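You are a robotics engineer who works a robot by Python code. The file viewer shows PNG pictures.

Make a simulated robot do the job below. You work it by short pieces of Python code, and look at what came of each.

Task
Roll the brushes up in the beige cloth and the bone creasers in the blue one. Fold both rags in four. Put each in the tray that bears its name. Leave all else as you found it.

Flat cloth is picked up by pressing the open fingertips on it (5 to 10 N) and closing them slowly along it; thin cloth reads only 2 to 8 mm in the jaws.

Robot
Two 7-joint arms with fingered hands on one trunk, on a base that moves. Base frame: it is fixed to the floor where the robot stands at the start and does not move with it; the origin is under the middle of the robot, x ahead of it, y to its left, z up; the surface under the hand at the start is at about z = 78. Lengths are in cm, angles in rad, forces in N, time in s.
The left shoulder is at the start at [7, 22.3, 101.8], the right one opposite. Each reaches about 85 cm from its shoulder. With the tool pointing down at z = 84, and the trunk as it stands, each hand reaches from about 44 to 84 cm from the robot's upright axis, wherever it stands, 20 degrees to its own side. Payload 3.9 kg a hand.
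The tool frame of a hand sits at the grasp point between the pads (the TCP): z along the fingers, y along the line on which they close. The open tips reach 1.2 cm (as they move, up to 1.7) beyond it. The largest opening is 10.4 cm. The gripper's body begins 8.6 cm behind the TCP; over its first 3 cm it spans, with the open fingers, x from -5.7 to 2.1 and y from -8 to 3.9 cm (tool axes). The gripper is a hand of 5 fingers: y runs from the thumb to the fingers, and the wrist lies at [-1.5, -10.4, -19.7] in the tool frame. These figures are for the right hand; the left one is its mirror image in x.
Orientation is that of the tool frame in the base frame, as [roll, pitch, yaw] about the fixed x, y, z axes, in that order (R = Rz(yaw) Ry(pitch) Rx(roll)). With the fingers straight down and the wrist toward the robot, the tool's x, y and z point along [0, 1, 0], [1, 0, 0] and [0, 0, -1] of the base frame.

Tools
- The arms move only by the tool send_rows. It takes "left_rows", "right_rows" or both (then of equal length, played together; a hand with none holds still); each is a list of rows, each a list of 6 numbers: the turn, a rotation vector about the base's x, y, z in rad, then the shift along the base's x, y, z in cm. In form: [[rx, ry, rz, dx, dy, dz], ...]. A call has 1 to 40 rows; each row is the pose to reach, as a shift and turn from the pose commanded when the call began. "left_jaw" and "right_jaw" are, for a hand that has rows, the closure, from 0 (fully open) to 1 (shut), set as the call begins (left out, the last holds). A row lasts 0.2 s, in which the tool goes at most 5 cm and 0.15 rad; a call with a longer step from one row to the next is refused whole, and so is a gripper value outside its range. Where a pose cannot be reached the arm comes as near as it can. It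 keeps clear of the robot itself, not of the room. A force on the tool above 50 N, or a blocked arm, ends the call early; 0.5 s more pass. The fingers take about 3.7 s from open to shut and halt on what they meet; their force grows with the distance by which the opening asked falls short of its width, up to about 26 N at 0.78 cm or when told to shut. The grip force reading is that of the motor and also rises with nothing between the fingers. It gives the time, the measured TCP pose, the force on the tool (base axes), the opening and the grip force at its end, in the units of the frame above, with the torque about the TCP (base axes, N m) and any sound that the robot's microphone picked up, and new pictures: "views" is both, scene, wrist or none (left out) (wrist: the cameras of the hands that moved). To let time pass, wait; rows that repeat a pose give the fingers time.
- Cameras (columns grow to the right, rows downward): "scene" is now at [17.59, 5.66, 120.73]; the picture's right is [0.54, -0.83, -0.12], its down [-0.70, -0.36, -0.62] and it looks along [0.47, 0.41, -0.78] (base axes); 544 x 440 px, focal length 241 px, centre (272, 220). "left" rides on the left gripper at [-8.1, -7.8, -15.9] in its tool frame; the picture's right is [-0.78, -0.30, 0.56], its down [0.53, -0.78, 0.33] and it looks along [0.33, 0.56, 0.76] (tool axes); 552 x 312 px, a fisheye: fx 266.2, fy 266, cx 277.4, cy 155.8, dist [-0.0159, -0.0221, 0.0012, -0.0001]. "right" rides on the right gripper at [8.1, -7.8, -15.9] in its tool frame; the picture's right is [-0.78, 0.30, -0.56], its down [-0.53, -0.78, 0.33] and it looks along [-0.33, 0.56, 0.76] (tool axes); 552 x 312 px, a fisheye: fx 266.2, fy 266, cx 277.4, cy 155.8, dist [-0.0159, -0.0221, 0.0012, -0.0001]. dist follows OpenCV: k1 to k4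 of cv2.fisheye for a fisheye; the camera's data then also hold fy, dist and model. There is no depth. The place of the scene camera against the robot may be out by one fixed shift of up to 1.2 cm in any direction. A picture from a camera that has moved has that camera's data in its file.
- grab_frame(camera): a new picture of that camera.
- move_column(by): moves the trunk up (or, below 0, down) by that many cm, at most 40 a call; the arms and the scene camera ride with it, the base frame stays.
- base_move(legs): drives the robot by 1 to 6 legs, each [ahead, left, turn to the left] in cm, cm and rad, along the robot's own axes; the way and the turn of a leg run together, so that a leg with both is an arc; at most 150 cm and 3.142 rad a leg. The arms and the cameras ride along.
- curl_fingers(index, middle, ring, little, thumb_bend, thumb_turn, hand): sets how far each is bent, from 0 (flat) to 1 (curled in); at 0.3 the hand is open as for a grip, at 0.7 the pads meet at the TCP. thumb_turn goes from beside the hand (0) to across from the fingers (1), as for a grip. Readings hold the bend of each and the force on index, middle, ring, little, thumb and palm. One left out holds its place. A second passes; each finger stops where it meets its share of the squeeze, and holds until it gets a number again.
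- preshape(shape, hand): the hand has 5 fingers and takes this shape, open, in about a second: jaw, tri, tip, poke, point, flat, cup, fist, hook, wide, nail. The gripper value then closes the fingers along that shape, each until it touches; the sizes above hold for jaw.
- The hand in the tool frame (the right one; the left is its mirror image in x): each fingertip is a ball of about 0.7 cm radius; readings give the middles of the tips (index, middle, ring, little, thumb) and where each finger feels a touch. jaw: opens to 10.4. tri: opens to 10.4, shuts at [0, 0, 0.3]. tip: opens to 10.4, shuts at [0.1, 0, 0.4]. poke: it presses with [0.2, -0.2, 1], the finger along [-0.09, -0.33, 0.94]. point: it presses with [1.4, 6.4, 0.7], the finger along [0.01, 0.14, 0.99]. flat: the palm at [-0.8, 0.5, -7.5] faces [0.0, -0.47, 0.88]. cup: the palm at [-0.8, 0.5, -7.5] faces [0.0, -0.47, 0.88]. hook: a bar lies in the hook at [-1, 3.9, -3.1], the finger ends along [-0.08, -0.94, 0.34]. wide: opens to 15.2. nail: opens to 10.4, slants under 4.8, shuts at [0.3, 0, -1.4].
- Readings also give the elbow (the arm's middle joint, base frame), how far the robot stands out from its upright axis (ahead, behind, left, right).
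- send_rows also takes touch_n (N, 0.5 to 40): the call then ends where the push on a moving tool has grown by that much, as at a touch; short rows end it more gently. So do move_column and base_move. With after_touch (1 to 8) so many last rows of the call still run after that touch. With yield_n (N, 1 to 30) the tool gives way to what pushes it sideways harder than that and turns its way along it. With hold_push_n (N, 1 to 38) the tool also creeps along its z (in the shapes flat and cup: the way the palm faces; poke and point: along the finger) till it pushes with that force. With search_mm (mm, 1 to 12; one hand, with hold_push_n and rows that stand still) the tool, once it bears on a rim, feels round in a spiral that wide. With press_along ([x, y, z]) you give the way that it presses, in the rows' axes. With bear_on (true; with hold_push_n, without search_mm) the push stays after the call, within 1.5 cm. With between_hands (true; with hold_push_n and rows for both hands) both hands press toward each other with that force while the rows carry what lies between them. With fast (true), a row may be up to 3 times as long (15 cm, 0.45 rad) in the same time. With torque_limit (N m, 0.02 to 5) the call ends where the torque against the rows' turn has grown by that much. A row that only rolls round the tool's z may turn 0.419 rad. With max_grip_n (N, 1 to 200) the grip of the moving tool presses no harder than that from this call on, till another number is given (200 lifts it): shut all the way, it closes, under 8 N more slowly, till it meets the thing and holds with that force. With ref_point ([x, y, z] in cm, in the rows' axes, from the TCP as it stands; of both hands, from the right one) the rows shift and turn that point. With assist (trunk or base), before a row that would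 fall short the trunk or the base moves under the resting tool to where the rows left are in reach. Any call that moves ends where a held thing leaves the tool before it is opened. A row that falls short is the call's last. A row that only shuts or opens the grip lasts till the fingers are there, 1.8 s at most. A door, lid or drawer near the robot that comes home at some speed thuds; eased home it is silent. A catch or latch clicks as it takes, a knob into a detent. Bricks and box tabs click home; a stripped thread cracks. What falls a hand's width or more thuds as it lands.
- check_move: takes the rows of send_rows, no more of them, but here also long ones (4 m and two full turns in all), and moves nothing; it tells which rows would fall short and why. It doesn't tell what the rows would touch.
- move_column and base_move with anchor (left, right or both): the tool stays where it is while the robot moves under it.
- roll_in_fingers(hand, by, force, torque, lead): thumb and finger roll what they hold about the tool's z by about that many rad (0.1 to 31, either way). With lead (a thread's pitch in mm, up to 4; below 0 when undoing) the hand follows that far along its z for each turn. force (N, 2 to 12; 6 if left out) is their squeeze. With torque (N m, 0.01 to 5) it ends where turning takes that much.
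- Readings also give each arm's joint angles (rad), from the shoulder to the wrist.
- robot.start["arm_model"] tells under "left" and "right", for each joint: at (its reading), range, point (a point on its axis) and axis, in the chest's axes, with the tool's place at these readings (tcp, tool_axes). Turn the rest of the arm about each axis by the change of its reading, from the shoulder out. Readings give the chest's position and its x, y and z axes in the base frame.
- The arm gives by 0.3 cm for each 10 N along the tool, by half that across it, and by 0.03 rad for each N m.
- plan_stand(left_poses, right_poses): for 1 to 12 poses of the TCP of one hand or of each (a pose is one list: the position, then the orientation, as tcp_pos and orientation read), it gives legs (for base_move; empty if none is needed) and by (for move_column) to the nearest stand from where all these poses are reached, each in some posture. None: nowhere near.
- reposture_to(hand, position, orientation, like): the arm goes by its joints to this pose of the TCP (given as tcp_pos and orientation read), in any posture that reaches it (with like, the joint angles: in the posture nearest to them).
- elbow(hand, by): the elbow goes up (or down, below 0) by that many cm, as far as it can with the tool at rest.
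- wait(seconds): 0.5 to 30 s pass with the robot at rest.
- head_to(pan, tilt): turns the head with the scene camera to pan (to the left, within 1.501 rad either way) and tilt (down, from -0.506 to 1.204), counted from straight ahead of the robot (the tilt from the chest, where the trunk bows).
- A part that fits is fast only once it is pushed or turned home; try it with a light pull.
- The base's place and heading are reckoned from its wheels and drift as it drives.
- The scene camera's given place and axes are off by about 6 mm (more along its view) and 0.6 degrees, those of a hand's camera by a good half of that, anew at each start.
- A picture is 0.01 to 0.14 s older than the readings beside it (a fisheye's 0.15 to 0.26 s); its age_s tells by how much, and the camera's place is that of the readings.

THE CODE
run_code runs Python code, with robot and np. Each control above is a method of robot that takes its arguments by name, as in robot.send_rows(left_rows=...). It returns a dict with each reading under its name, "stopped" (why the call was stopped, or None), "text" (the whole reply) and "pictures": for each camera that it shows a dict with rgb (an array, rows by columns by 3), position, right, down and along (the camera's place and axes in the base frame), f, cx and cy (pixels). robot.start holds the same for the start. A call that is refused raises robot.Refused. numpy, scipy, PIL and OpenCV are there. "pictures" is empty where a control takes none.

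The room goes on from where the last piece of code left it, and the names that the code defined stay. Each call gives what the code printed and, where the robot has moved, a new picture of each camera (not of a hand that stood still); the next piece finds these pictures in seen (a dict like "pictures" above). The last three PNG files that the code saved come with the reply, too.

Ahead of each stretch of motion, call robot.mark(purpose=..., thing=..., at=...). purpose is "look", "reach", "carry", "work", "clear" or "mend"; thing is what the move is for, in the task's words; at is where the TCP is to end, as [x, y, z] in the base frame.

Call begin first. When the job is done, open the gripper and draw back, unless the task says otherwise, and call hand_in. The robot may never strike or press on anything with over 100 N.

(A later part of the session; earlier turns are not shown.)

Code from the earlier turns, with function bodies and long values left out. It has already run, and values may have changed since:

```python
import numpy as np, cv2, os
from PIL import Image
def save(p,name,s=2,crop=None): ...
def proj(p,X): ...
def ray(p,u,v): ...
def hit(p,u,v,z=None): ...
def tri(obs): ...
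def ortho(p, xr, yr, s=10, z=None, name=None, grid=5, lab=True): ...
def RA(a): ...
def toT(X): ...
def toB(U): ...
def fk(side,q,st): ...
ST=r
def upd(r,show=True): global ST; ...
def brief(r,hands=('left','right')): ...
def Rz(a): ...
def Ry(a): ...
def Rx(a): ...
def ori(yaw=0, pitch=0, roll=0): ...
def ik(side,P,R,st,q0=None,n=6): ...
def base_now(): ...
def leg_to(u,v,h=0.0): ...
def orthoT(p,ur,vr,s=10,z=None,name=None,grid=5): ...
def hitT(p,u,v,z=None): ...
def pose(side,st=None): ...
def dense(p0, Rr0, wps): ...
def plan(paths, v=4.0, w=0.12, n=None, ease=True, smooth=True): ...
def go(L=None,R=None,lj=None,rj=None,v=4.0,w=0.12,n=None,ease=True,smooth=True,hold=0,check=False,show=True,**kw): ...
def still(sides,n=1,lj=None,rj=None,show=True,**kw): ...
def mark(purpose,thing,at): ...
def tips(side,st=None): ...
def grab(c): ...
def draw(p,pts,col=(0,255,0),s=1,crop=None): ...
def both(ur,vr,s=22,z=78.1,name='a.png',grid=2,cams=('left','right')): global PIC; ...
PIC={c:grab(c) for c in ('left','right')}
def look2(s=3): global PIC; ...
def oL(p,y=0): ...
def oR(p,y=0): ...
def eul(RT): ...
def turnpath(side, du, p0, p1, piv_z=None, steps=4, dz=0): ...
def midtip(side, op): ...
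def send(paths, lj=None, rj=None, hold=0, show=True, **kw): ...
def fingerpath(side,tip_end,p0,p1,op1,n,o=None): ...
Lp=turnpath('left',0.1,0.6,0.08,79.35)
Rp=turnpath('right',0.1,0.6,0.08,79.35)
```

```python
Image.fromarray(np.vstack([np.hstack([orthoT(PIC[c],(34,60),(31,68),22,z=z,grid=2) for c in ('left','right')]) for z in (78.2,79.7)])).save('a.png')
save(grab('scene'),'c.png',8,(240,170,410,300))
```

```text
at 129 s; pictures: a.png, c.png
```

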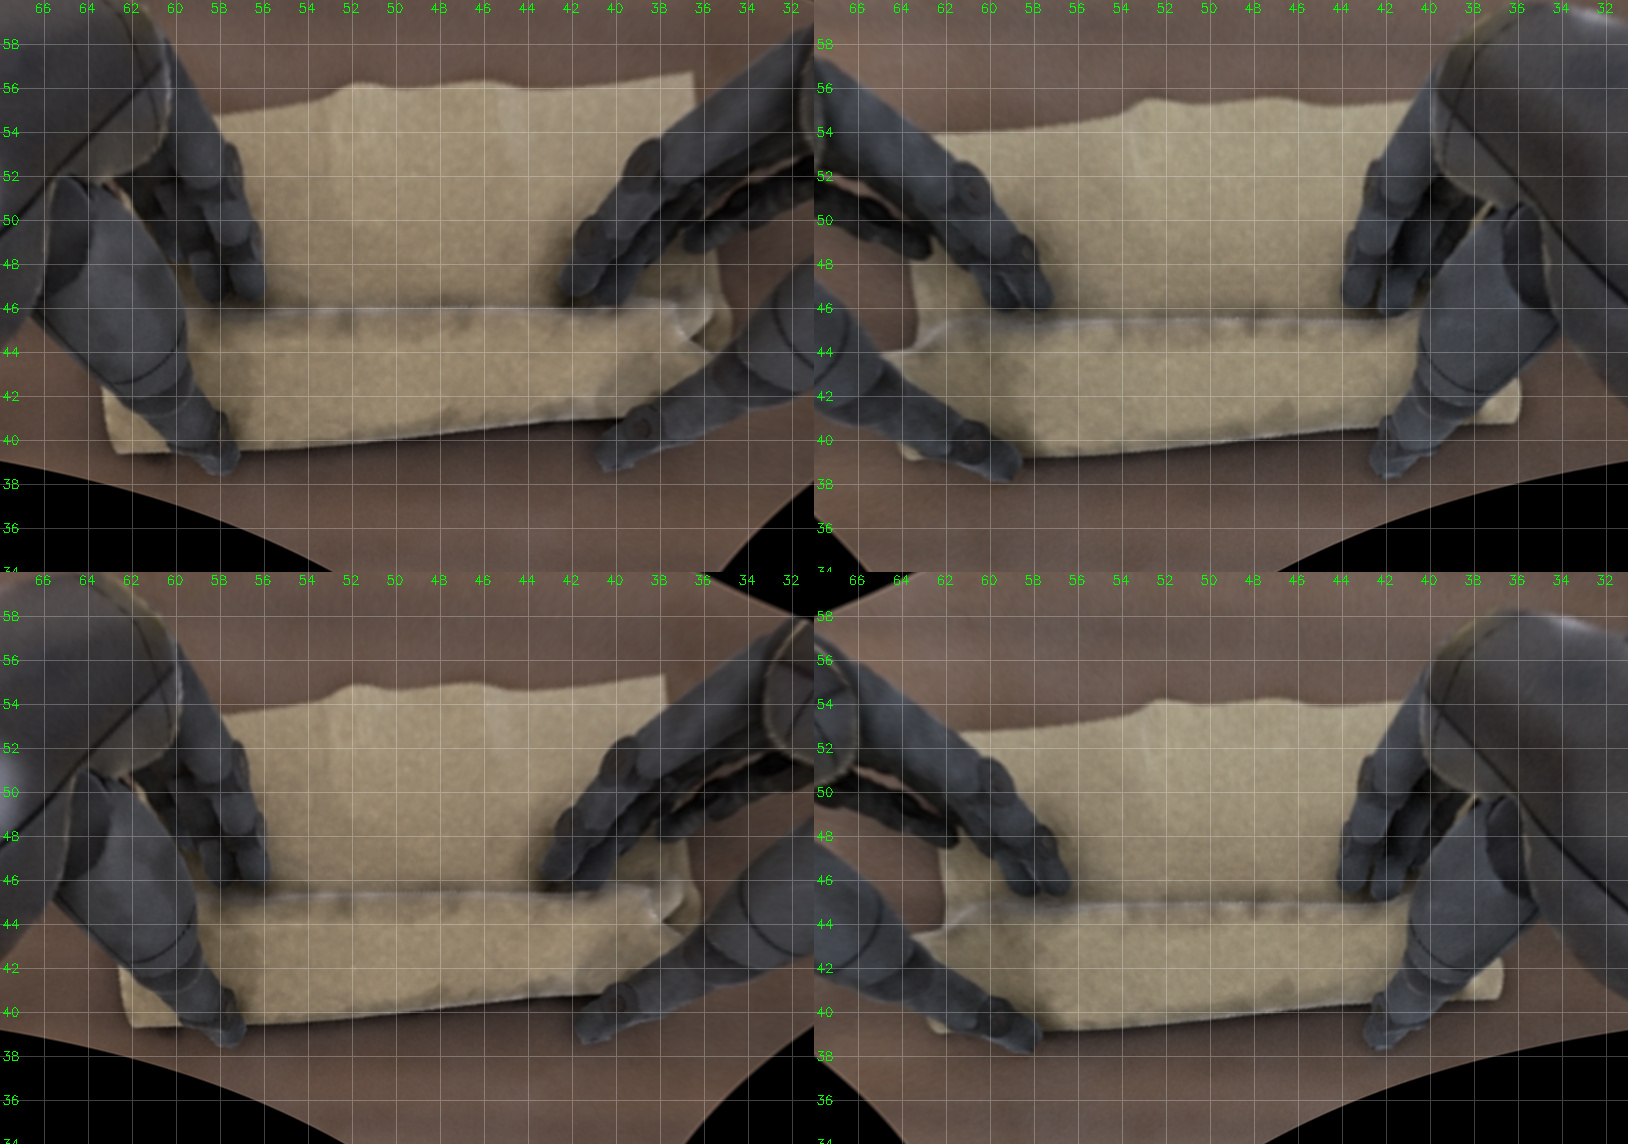

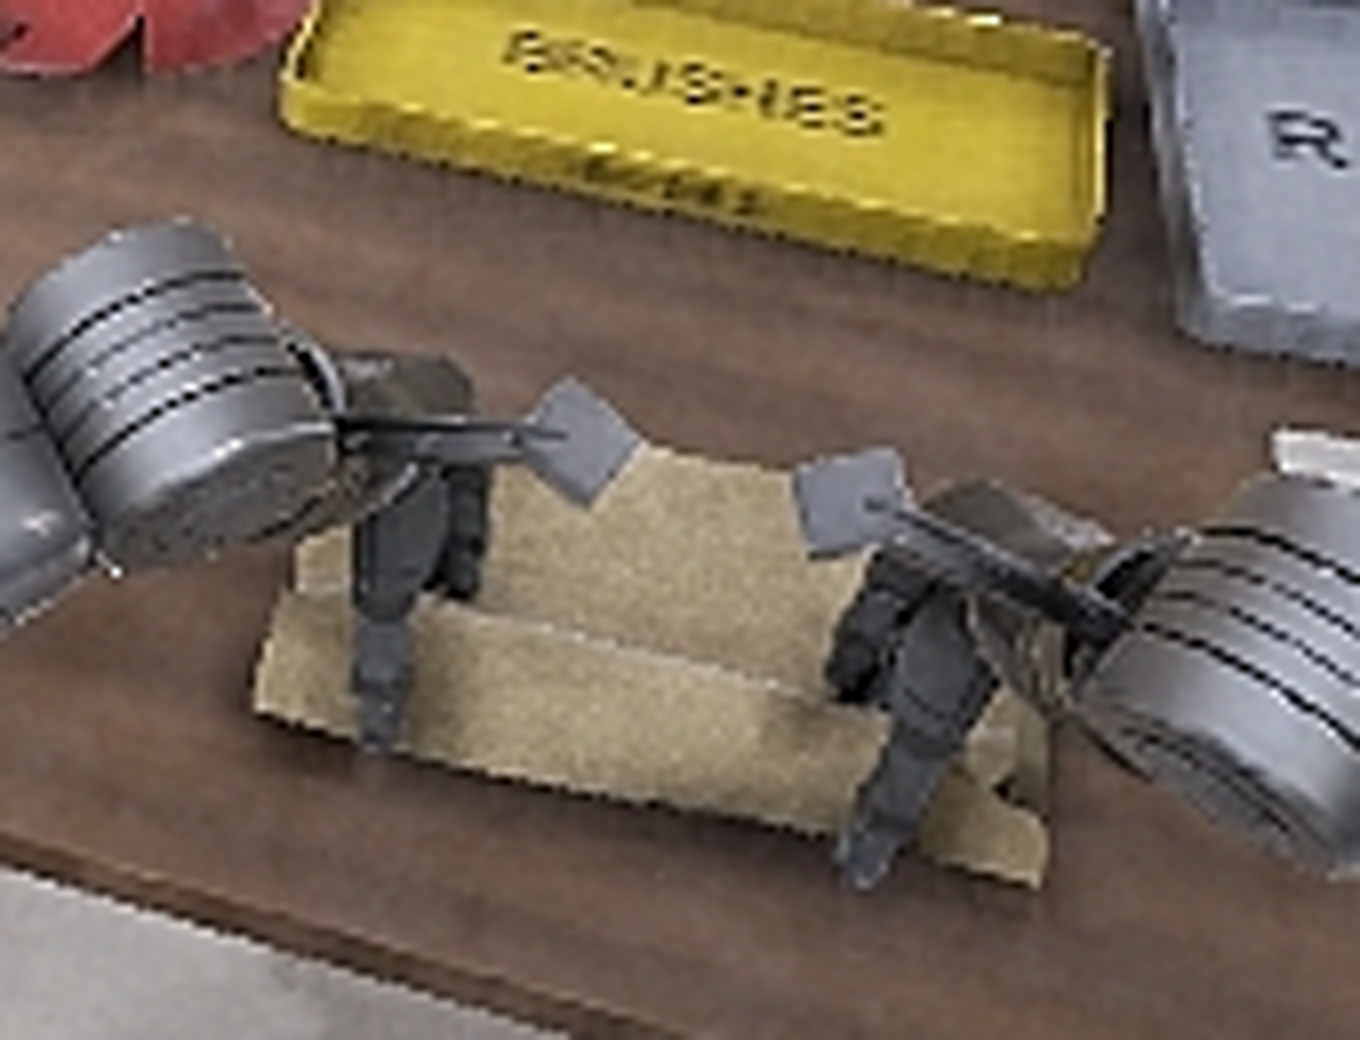

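```python
def enh(im,lo=None,hi=None):
    g=cv2.GaussianBlur(im.astype(np.float32).mean(2),(0,0),2.0)
    h=g-cv2.GaussianBlur(g,(0,0),25)
    return np.clip(128+h*9,0,255).astype(np.uint8)
def avg(c,n=4):
    ps=[grab(c) for i in range(n)]; p=dict(ps[-1]); p['rgb']=np.mean([q['rgb'] for q in ps],0).astype(np.uint8); return p
PL=avg('left');PR=avg('right')
ims=[orthoT(p,(36,60),(32,66),26,z=78.2,grid=0) for p in (PL,PR)]
Image.fromarray(np.hstack([enh(i) for i in ims])).save('a.png')
save(PL,'b.png',9,(400,10,540,150))
save(PR,'c.png',9,(20,30,160,170))
```

```text
at 129 s; pictures: a.png, b.png, c.png
```

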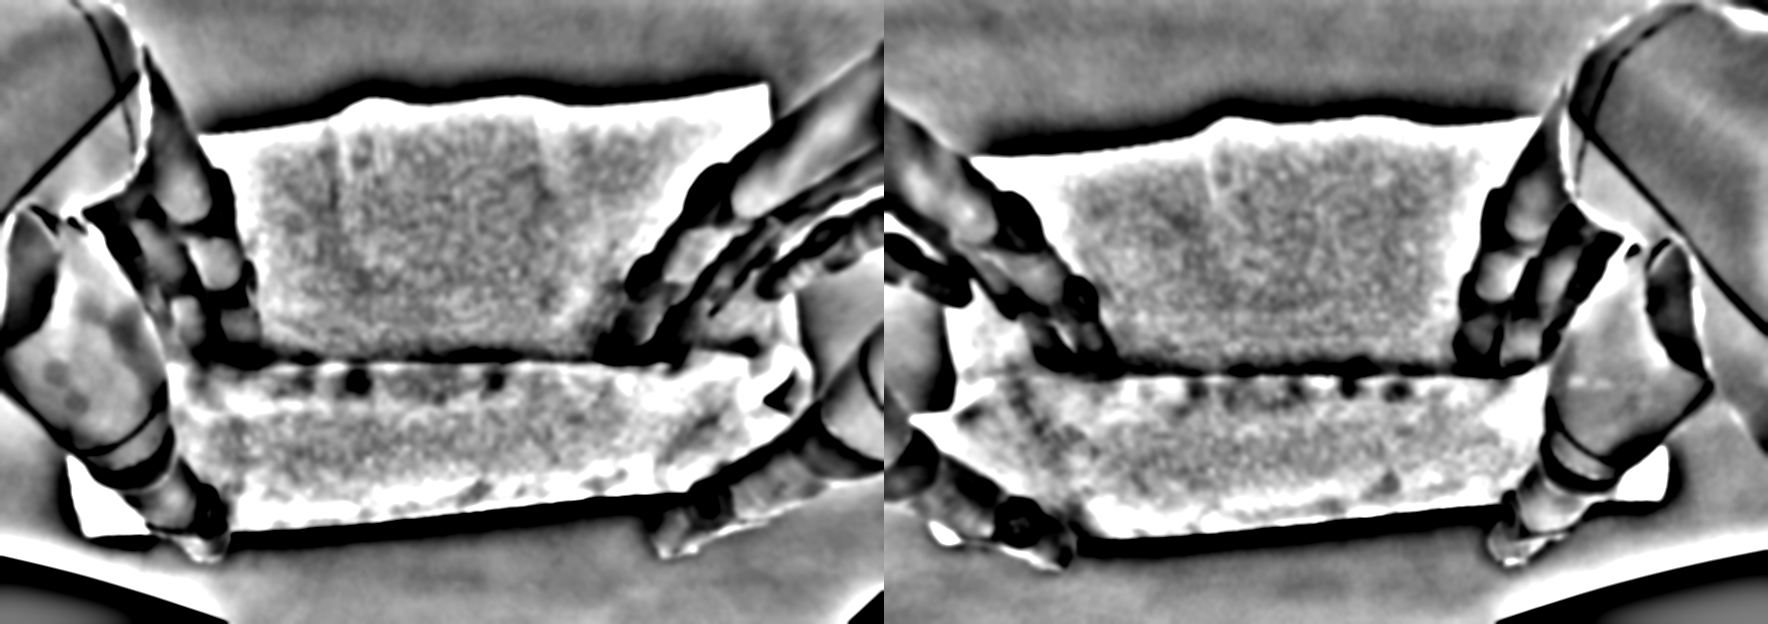

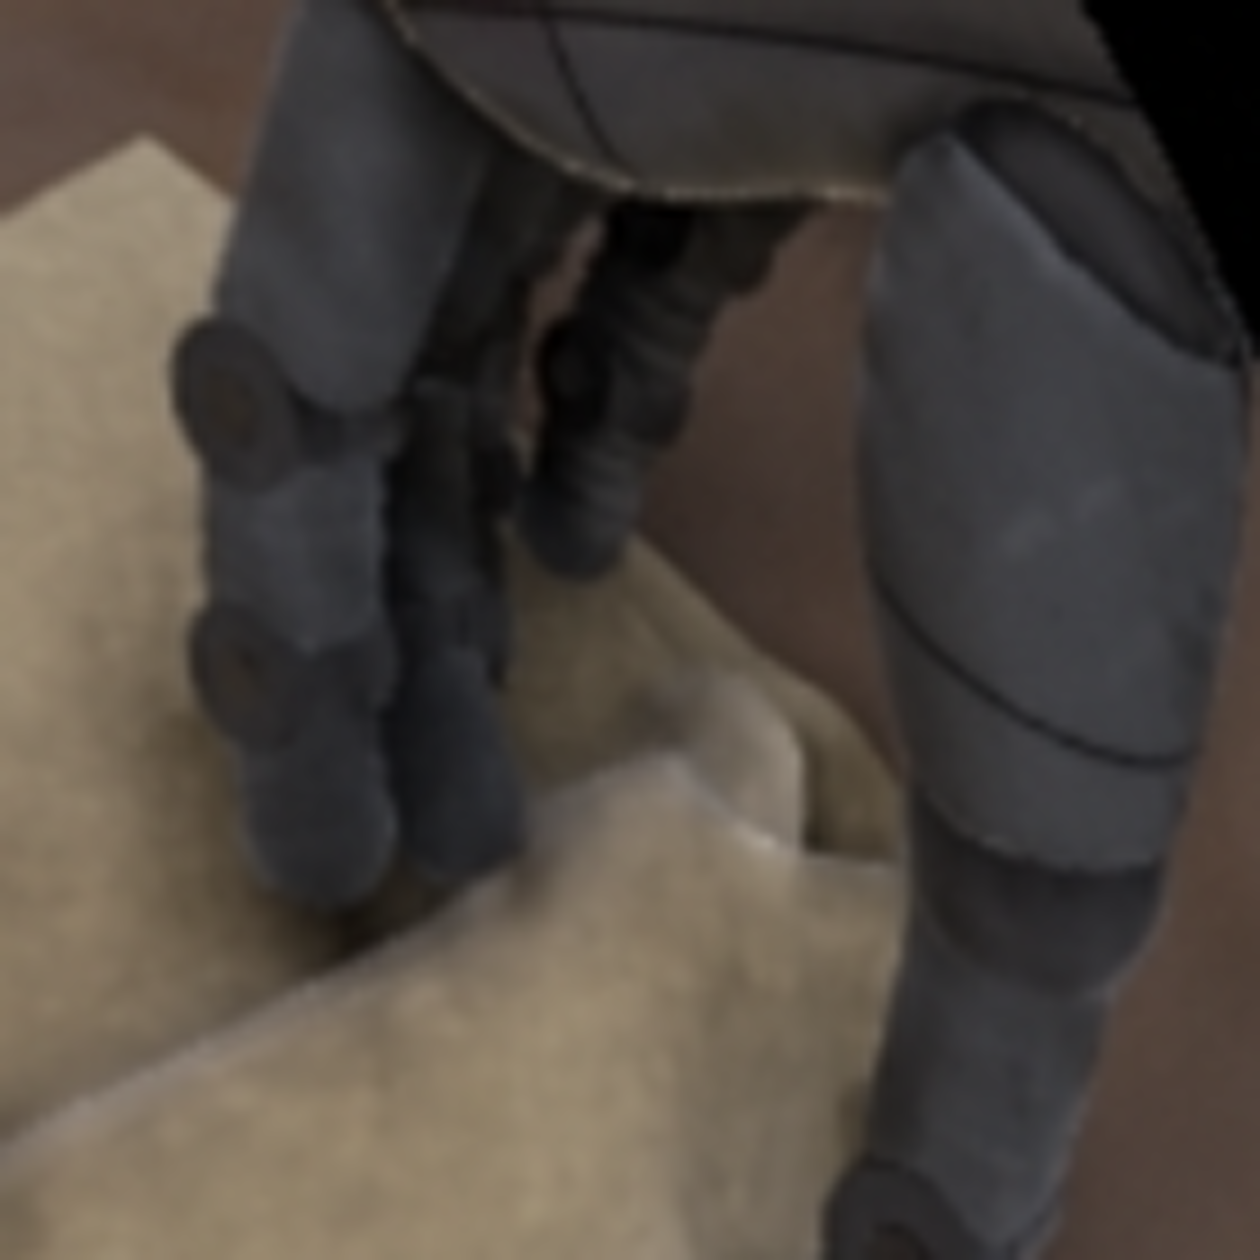

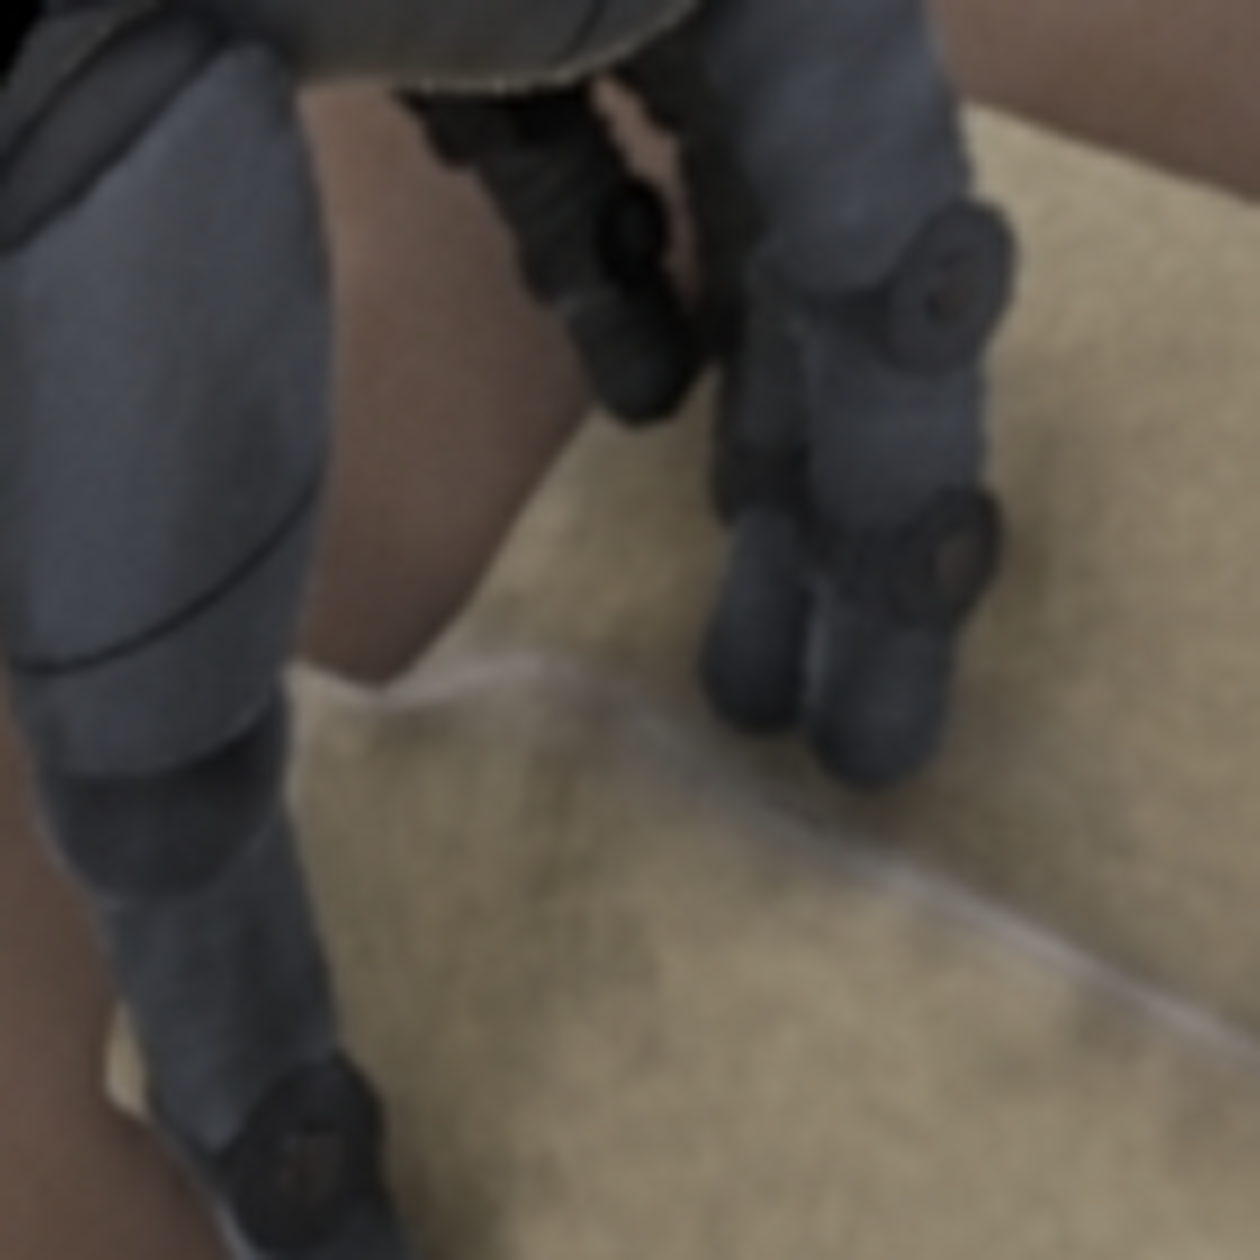

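```python
for s in ('left','right'):
    r=upd(robot.curl_fingers(ring=0.36,little=0.36,hand=s),False)
pl,Rl=pose('left');pr,Rr=pose('right')
r=go(L=[(pl+[0,0,-0.15],oL(0.075))],R=[(pr+[0,0,-0.15],oR(0.075))],n=2,hold=3,hold_push_n=3)
print(tips('left').round(2),tips('right').round(2))
look2(2.5)
```

```text
t 133.4 stopped: None
  left T [44.65 57.37 79.81] F [ 0.5 -0.4  3.9] open 5.61 gf 1.8 ff [0.1, 0.1, 3.4, 0.1, 0.0, 0.0] q [ 0.52  0.44 -0.8   1.82  0.38 -1.29  0.95] elb [15. 85. 93.]
  right T [44.75 42.58 79.85] F [-0.2 -0.3  2.4] open 5.71 gf 0.3 ff [0.1, 0.1, 0.3, 0.0, 0.0, 0.0] q [ 0.85  0.64 -1.26  1.83  0.5  -1.12  1.3 ] elb [ 20.  10. 101.]
[[46.12 56.65 79.52]
 [46.11 58.3  79.01]
 [49.76 60.12 78.71]
 [48.64 61.53 79.84]
 [39.17 57.95 79.85]] [[46.33 43.19 79.53]
 [46.18 41.51 79.17]
 [49.92 39.91 78.84]
 [49.62 38.12 80.  ]
 [39.26 41.97 79.84]]
at 133 s; pictures: scene, b.png
```

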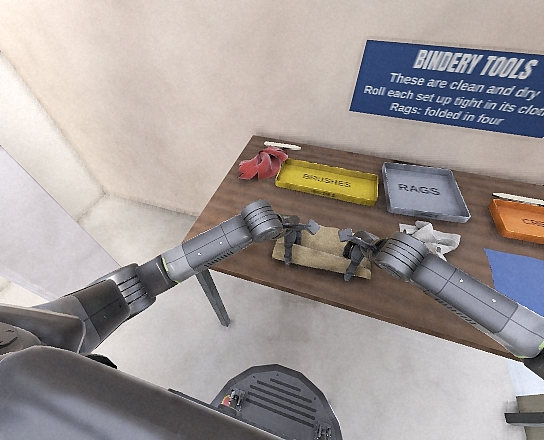

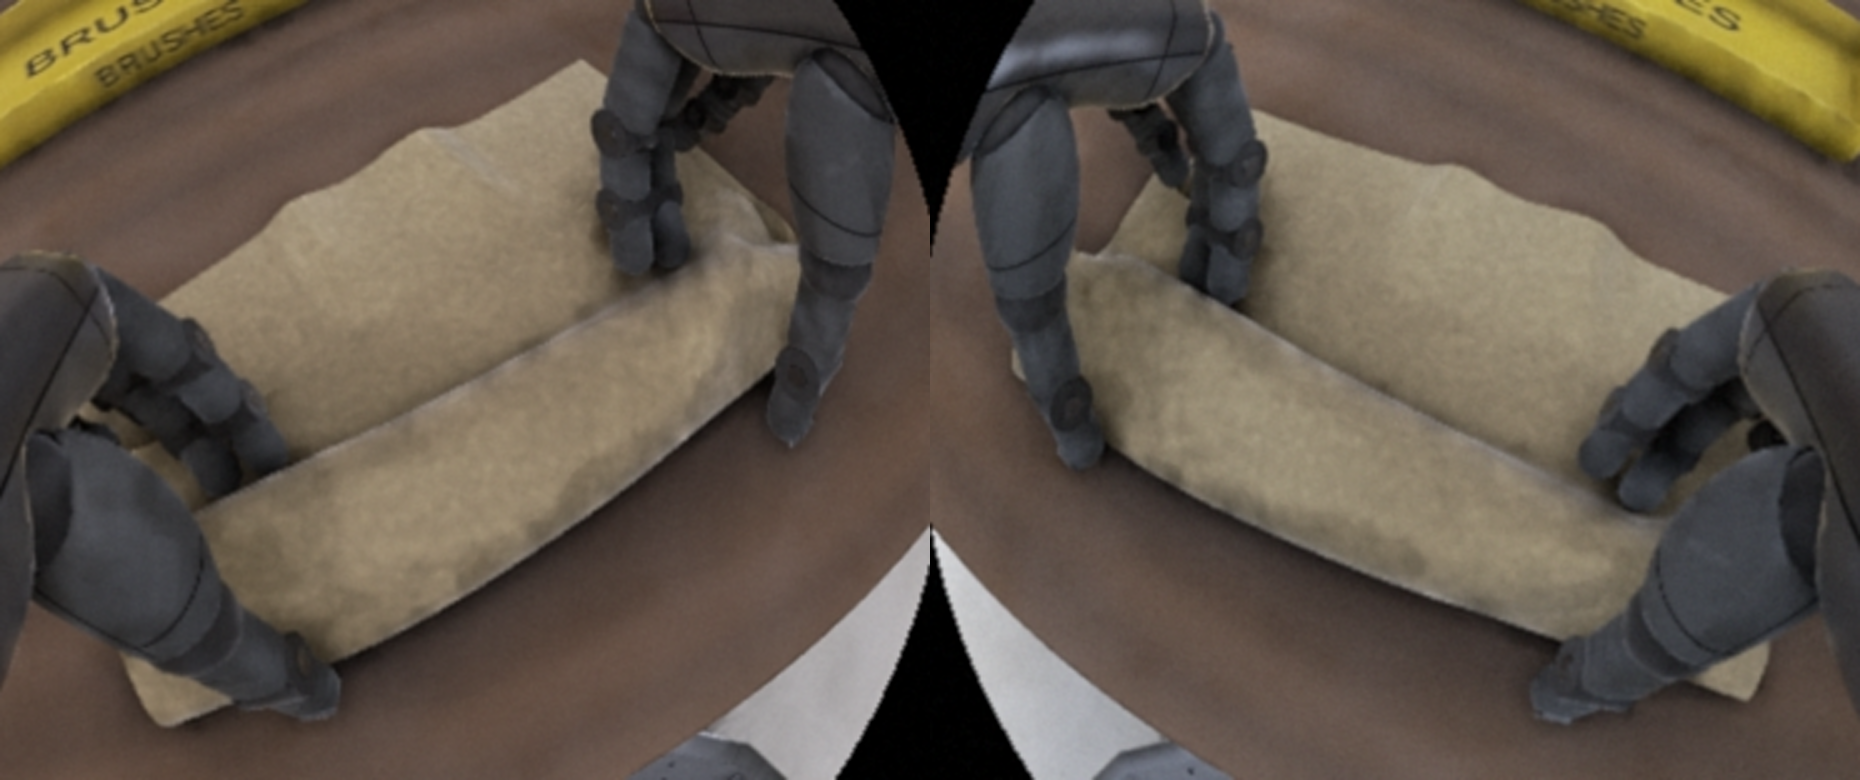

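```python
r=upd(robot.curl_fingers(ring=0.25,little=0.25,index=0.7,middle=0.7,hand='left'),False)
r=upd(robot.curl_fingers(ring=0.26,little=0.26,index=0.66,middle=0.66,hand='right'))
print(tips('left').round(2),tips('right').round(2))
look2(2.5)
Image.fromarray(np.hstack([orthoT(PIC[c],(34,62),(31,68),22,z=78.5,grid=2) for c in ('left','right')])).save('a.png')
```

```text
t 135.8 stopped: None
  left T [44.65 57.45 79.73] F [ 0.5 -0.1  0.5] open 4.85 gf 0.1 ff [0.1, 0.0, 0.0, 0.0, 0.1, 0.0] q [ 0.53  0.44 -0.8   1.82  0.38 -1.29  0.95] elb [15. 85. 93.]
  right T [44.74 42.56 79.73] F [-0.3  0.2  2.5] open 5.35 gf 0.2 ff [0.0, 0.0, 0.2, 0.1, 0.0, 0.0] q [ 0.85  0.64 -1.26  1.83  0.51 -1.12  1.3 ] elb [ 20.  10. 101.]
[[45.29 56.81 79.43]
 [45.32 58.37 79.04]
 [50.67 60.25 78.82]
 [49.39 61.82 79.71]
 [39.17 58.02 79.82]] [[46.01 43.28 79.44]
 [45.97 41.56 79.03]
 [50.27 39.93 78.77]
 [49.74 38.12 79.8 ]
 [39.25 41.95 79.75]]
at 136 s; pictures: scene, right, left, b.png, a.png
```

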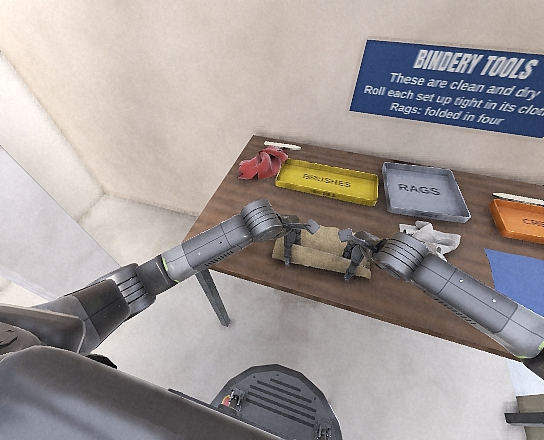

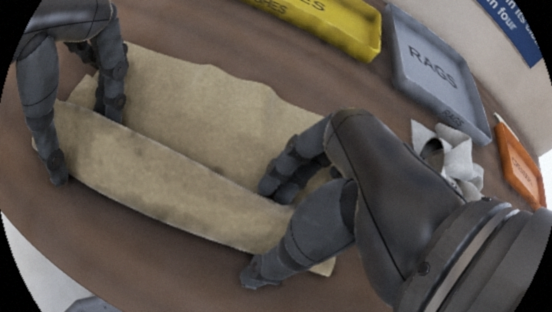

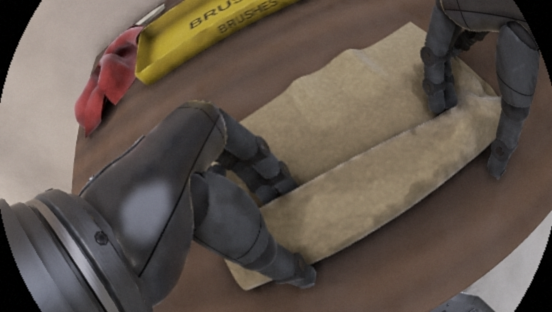

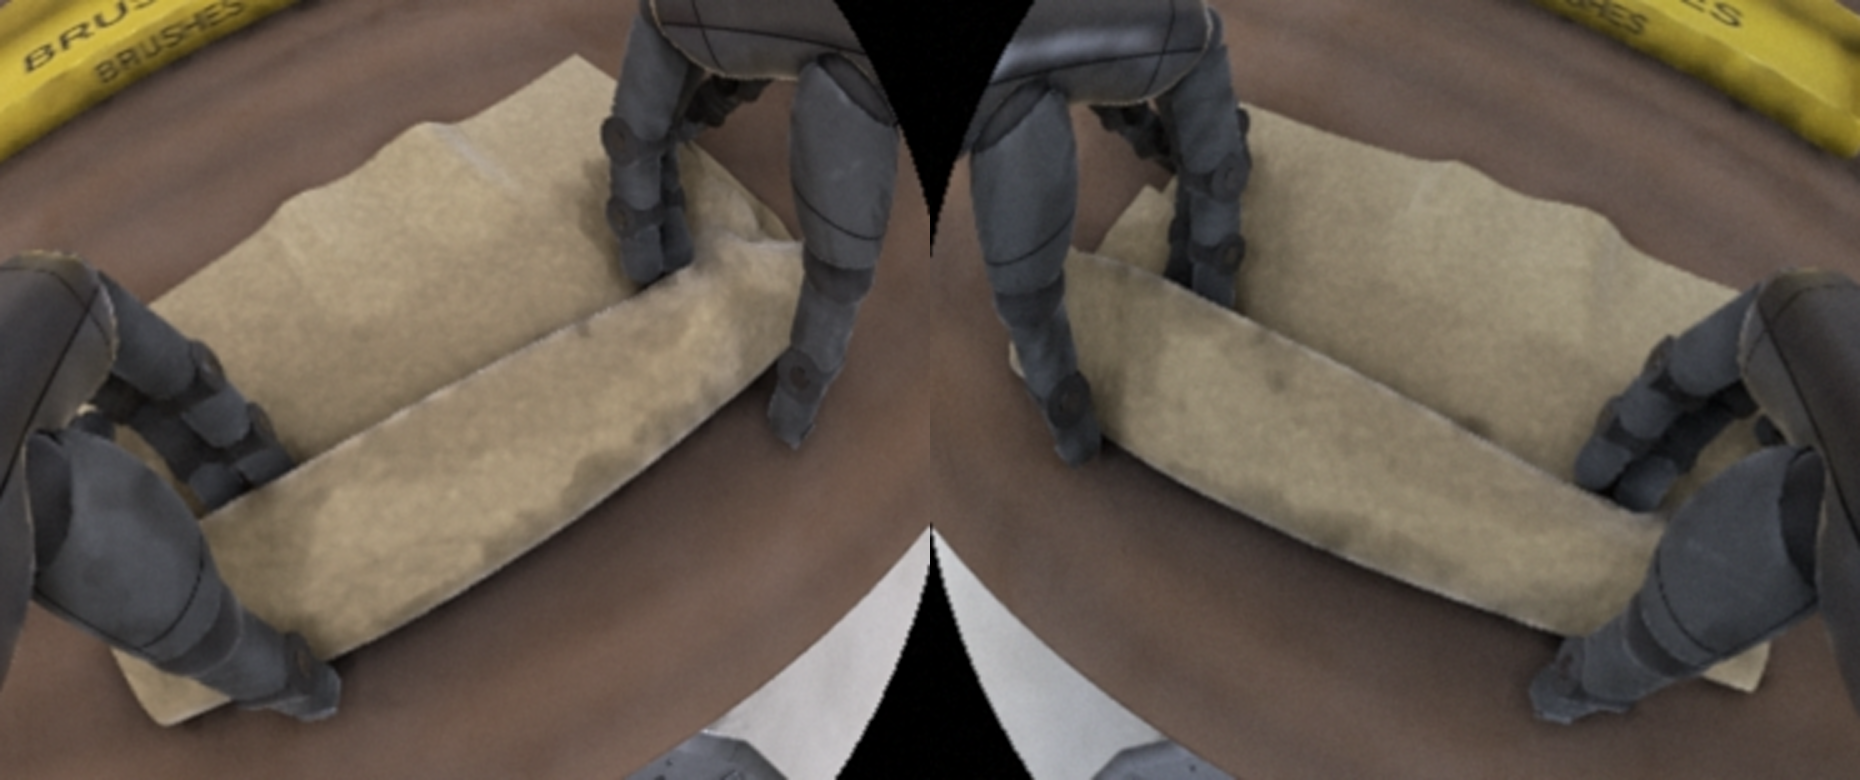

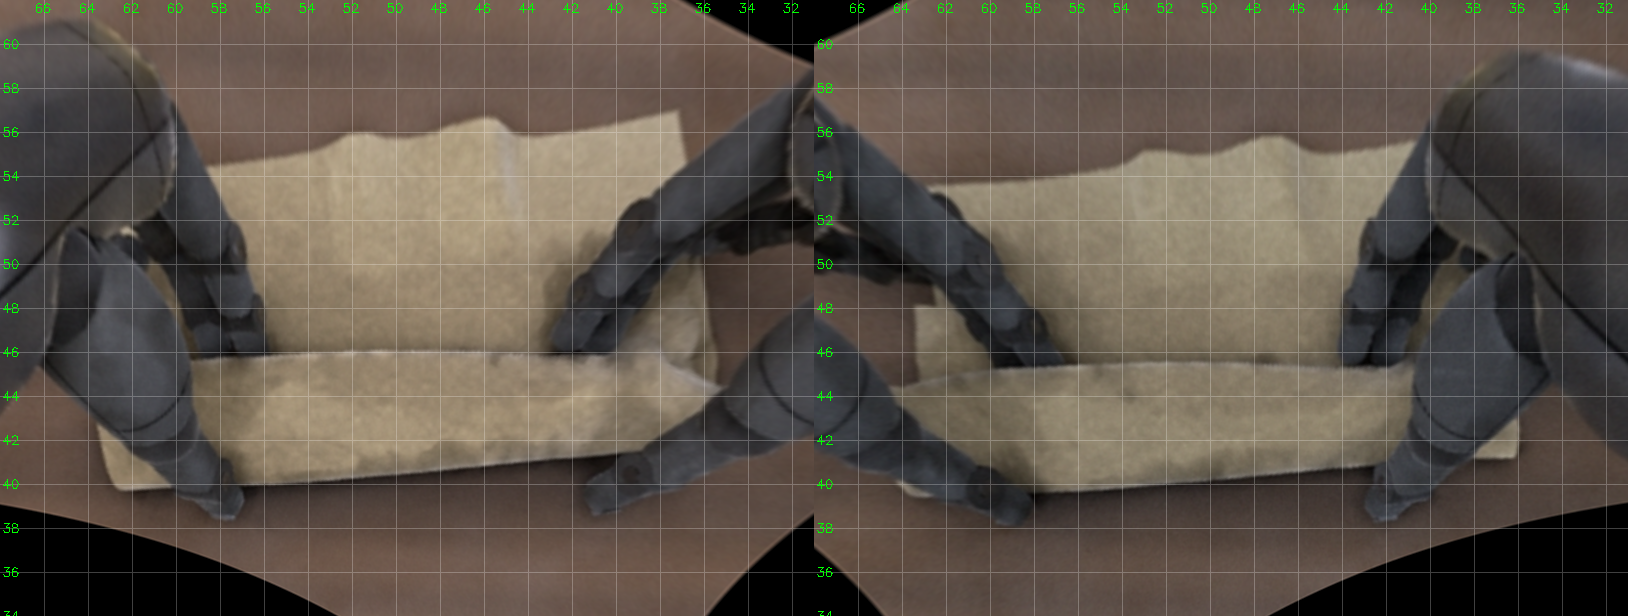

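```python
mark('reach','the beige cloth',[51,58.6,79.2])
OL=ori(-0.2,-0.03,-0.04);OR=ori(0.2,-0.03,0.04)
pl,_=pose('left');pr,_=pose('right')
Lp=[(pl+[1.2,0,2.6],oL(0.08)),([50.7,58.8,82.5],OL),([51.0,58.9,80.3],OL)]
Rp=[(pr+[1.2,0,2.6],oR(0.08)),([52.4,40.0,82.5],OR),([52.8,39.8,80.3],OR)]
r=go(L=Lp,R=Rp,v=[1,2,1],lj=0.69,rj=0.67)
print(tips('left').round(2),tips('right').round(2))
both((34,62),(31,68))
```

```text
t 138.7 stopped: None
  left T [51.01 58.9  80.22] F [0.3 0.  0.3] open 3.04 gf 0.1 ff [0.1, 0.0, 0.1, 0.0, 0.1, 0.0] q [ 0.68  0.42 -0.87  1.63  0.37 -1.19  0.68] elb [19. 84. 96.]
  right T [52.87 39.82 80.17] F [ 0.1 -0.6 -0.1] open 3.53 gf 0.0 ff [0.1, 0.0, 0.0, 0.0, 0.0, 0.0] q [ 1.    0.57 -1.32  1.57  0.57 -1.    0.94] elb [ 24.  12. 103.]
[[53.16 57.89 79.88]
 [53.63 59.48 79.86]
 [53.91 61.14 80.11]
 [54.4  62.73 81.36]
 [48.59 59.35 79.85]] [[55.16 40.93 79.88]
 [55.54 39.18 79.83]
 [55.89 37.76 80.17]
 [56.38 36.11 81.31]
 [50.39 39.3  79.8 ]]
at 139 s; pictures: scene, right, left, a.png
```

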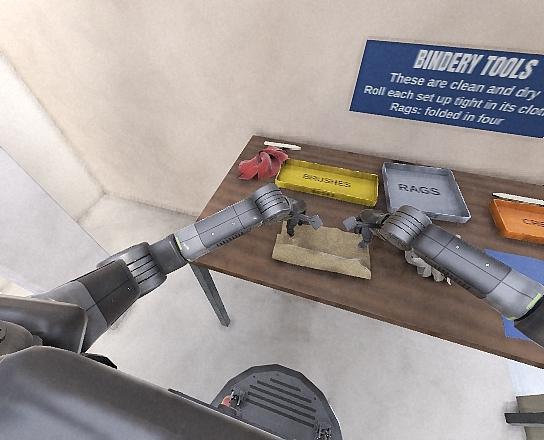

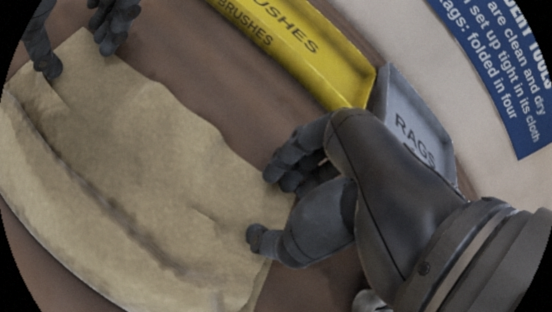

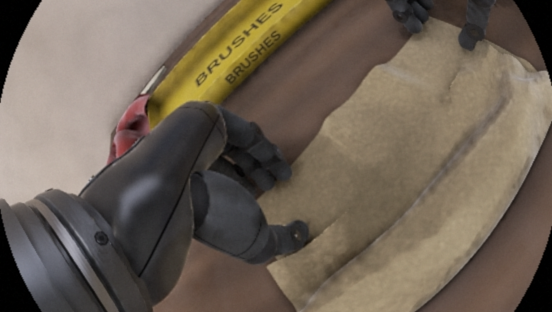

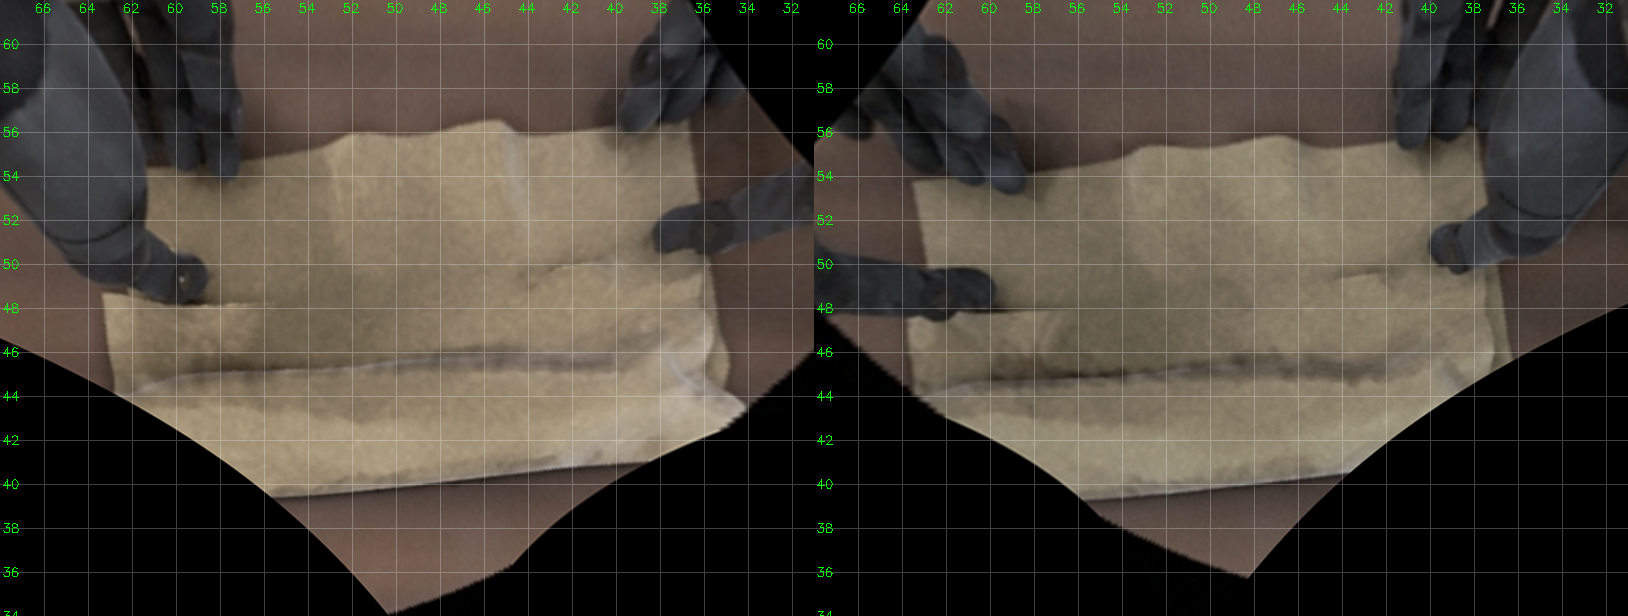

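```python
r=go(L=[([51.0,58.9,79.15],OL)],R=[([52.8,39.8,79.15],OR)],n=3,hold=3,hold_push_n=8)
print(tips('left').round(2),tips('right').round(2))
mark('work','the beige cloth',[51.6,58.8,79.2])
pl,_=pose('left');pr,_=pose('right')
r=go(L=[(pl+[0.6,-0.1,0],None)],R=[(pr+[0.6,0.1,0],None)],n=6,ease=False,hold=3,lj=1,rj=1,max_grip_n=15,hold_push_n=8)
print(tips('left').round(2),tips('right').round(2))
look2(2.5)
```

```text
t 140.4 stopped: None
  left T [50.98 58.78 79.22] F [-1.   0.6  8.2] open 3.23 gf 0.1 ff [0.0, 0.0, 0.0, 0.0, 0.5, 0.0] q [ 0.67  0.4  -0.88  1.6   0.37 -1.16  0.67] elb [19. 84. 95.]
  right T [52.81 39.85 79.35] F [ 0.1 -1.2  9.6] open 3.37 gf 0.1 ff [0.1, 0.0, 0.1, 0.0, 0.1, 0.0] q [ 0.98  0.56 -1.31  1.54  0.56 -0.98  0.94] elb [ 23.  12. 103.]
[[53.12 57.77 78.87]
 [53.45 59.37 78.91]
 [53.87 61.02 79.07]
 [54.37 62.61 80.3 ]
 [48.64 59.19 78.89]] [[55.12 40.95 79.07]
 [55.48 39.2  79.  ]
 [55.82 37.77 79.34]
 [56.3  36.11 80.47]
 [50.4  39.28 78.99]]
t 142.8 stopped: None
  left T [51.61 58.6  79.26] F [-1.4 -1.1  6.8] open 0.0 gf 15.1 ff [0.0, 0.0, 0.0, 0.0, 0.0, 0.1] q [ 0.68  0.39 -0.87  1.57  0.38 -1.15  0.66] elb [19. 84. 95.]
  right T [53.34 40.   79.29] F [-0.8  0.6  6.9] open 0.0 gf 15.3 ff [0.0, 0.0, 0.0, 0.0, 0.0, 0.0] q [ 0.98  0.55 -1.31  1.52  0.56 -0.96  0.93] elb [ 24.  12. 103.]
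[[51.35 58.36 79.1 ]
 [51.91 59.61 78.84]
 [52.   61.23 79.06]
 [52.64 62.88 80.25]
 [50.73 58.83 78.85]] [[53.24 40.62 79.06]
 [53.46 38.88 78.8 ]
 [53.87 37.41 79.12]
 [54.39 35.72 80.29]
 [52.8  39.68 78.95]]
at 143 s; pictures: scene, right, left, b.png
```

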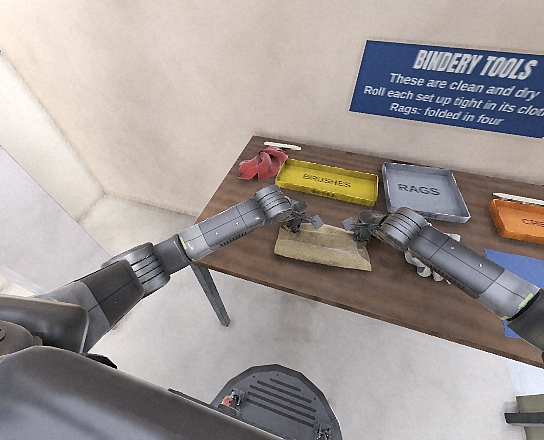

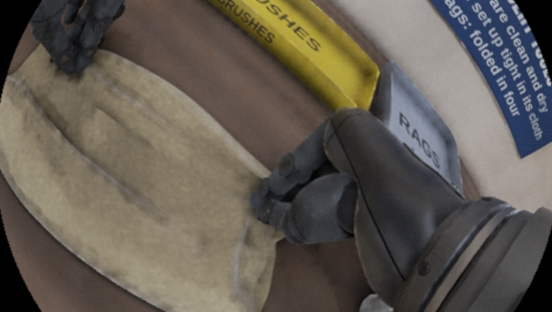

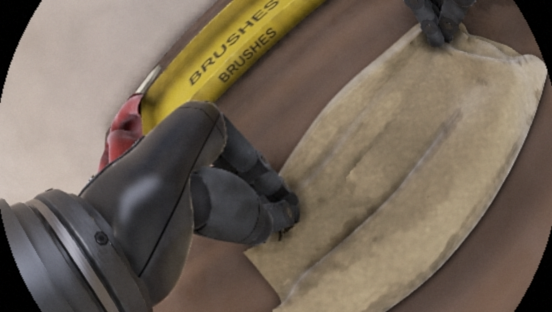

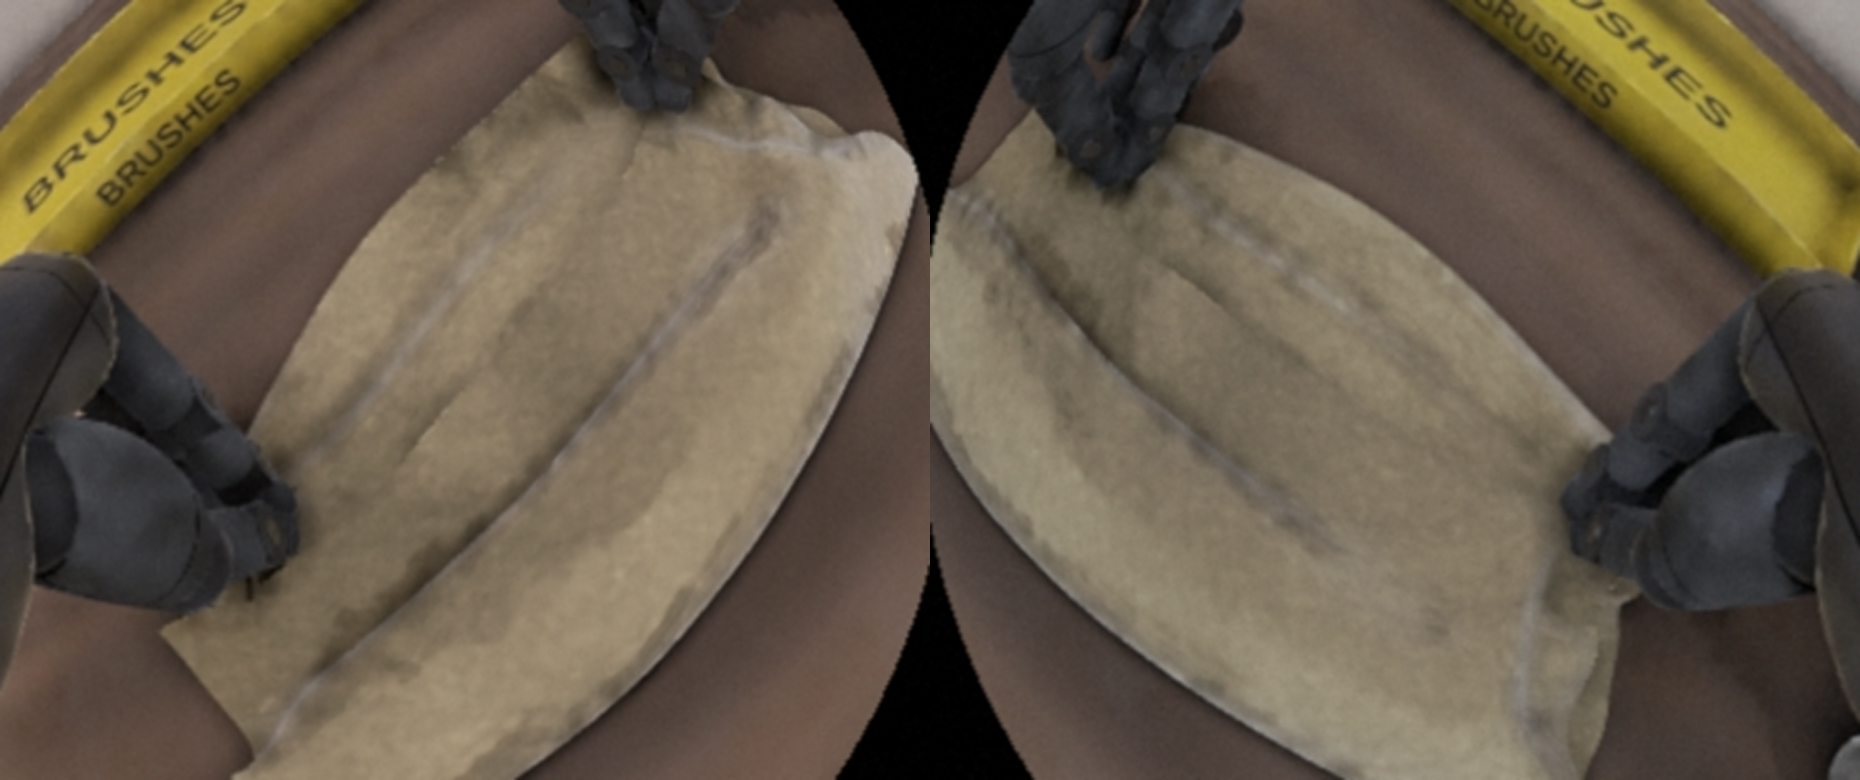

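```python
mark('work','the beige cloth',[53,58.6,83])
OL=ori(-0.2,0,-0.04);OR=ori(0.2,0,0.04)
r=go(L=[([54.5,58.6,80.8],OL),([54.3,58.6,82.3],OL),([52.5,58.6,83.4],OL)],R=[([55.0,40,80.8],OR),([54.9,40,82.6],OR),([53.0,40,84.2],OR)],v=1.0)
look2(2.5)
Image.fromarray(np.hstack([orthoT(PIC[c],(36,64),(31,68),22,z=79.0,grid=2) for c in ('left','right')])).save('a.png')
```

```text
t 145.6 stopped: None
  left T [52.5  58.75 83.  ] F [ 0.  -0.3 -0.1] open 0.0 gf 15.3 ff [0.0, 0.0, 0.0, 0.1, 0.1, 0.1] q [ 0.76  0.39 -0.85  1.59  0.44 -1.27  0.63] elb [21. 83. 97.]
  right T [53.01 39.91 83.7 ] F [ 0.4 -0.5 -0.6] open 0.0 gf 3.0 ff [0.1, 0.1, 0.1, 0.1, 0.1, 0.1] q [ 1.05  0.57 -1.27  1.61  0.65 -1.09  0.9 ] elb [ 24.  12. 105.]
at 146 s; pictures: scene, right, left, b.png, a.png
```

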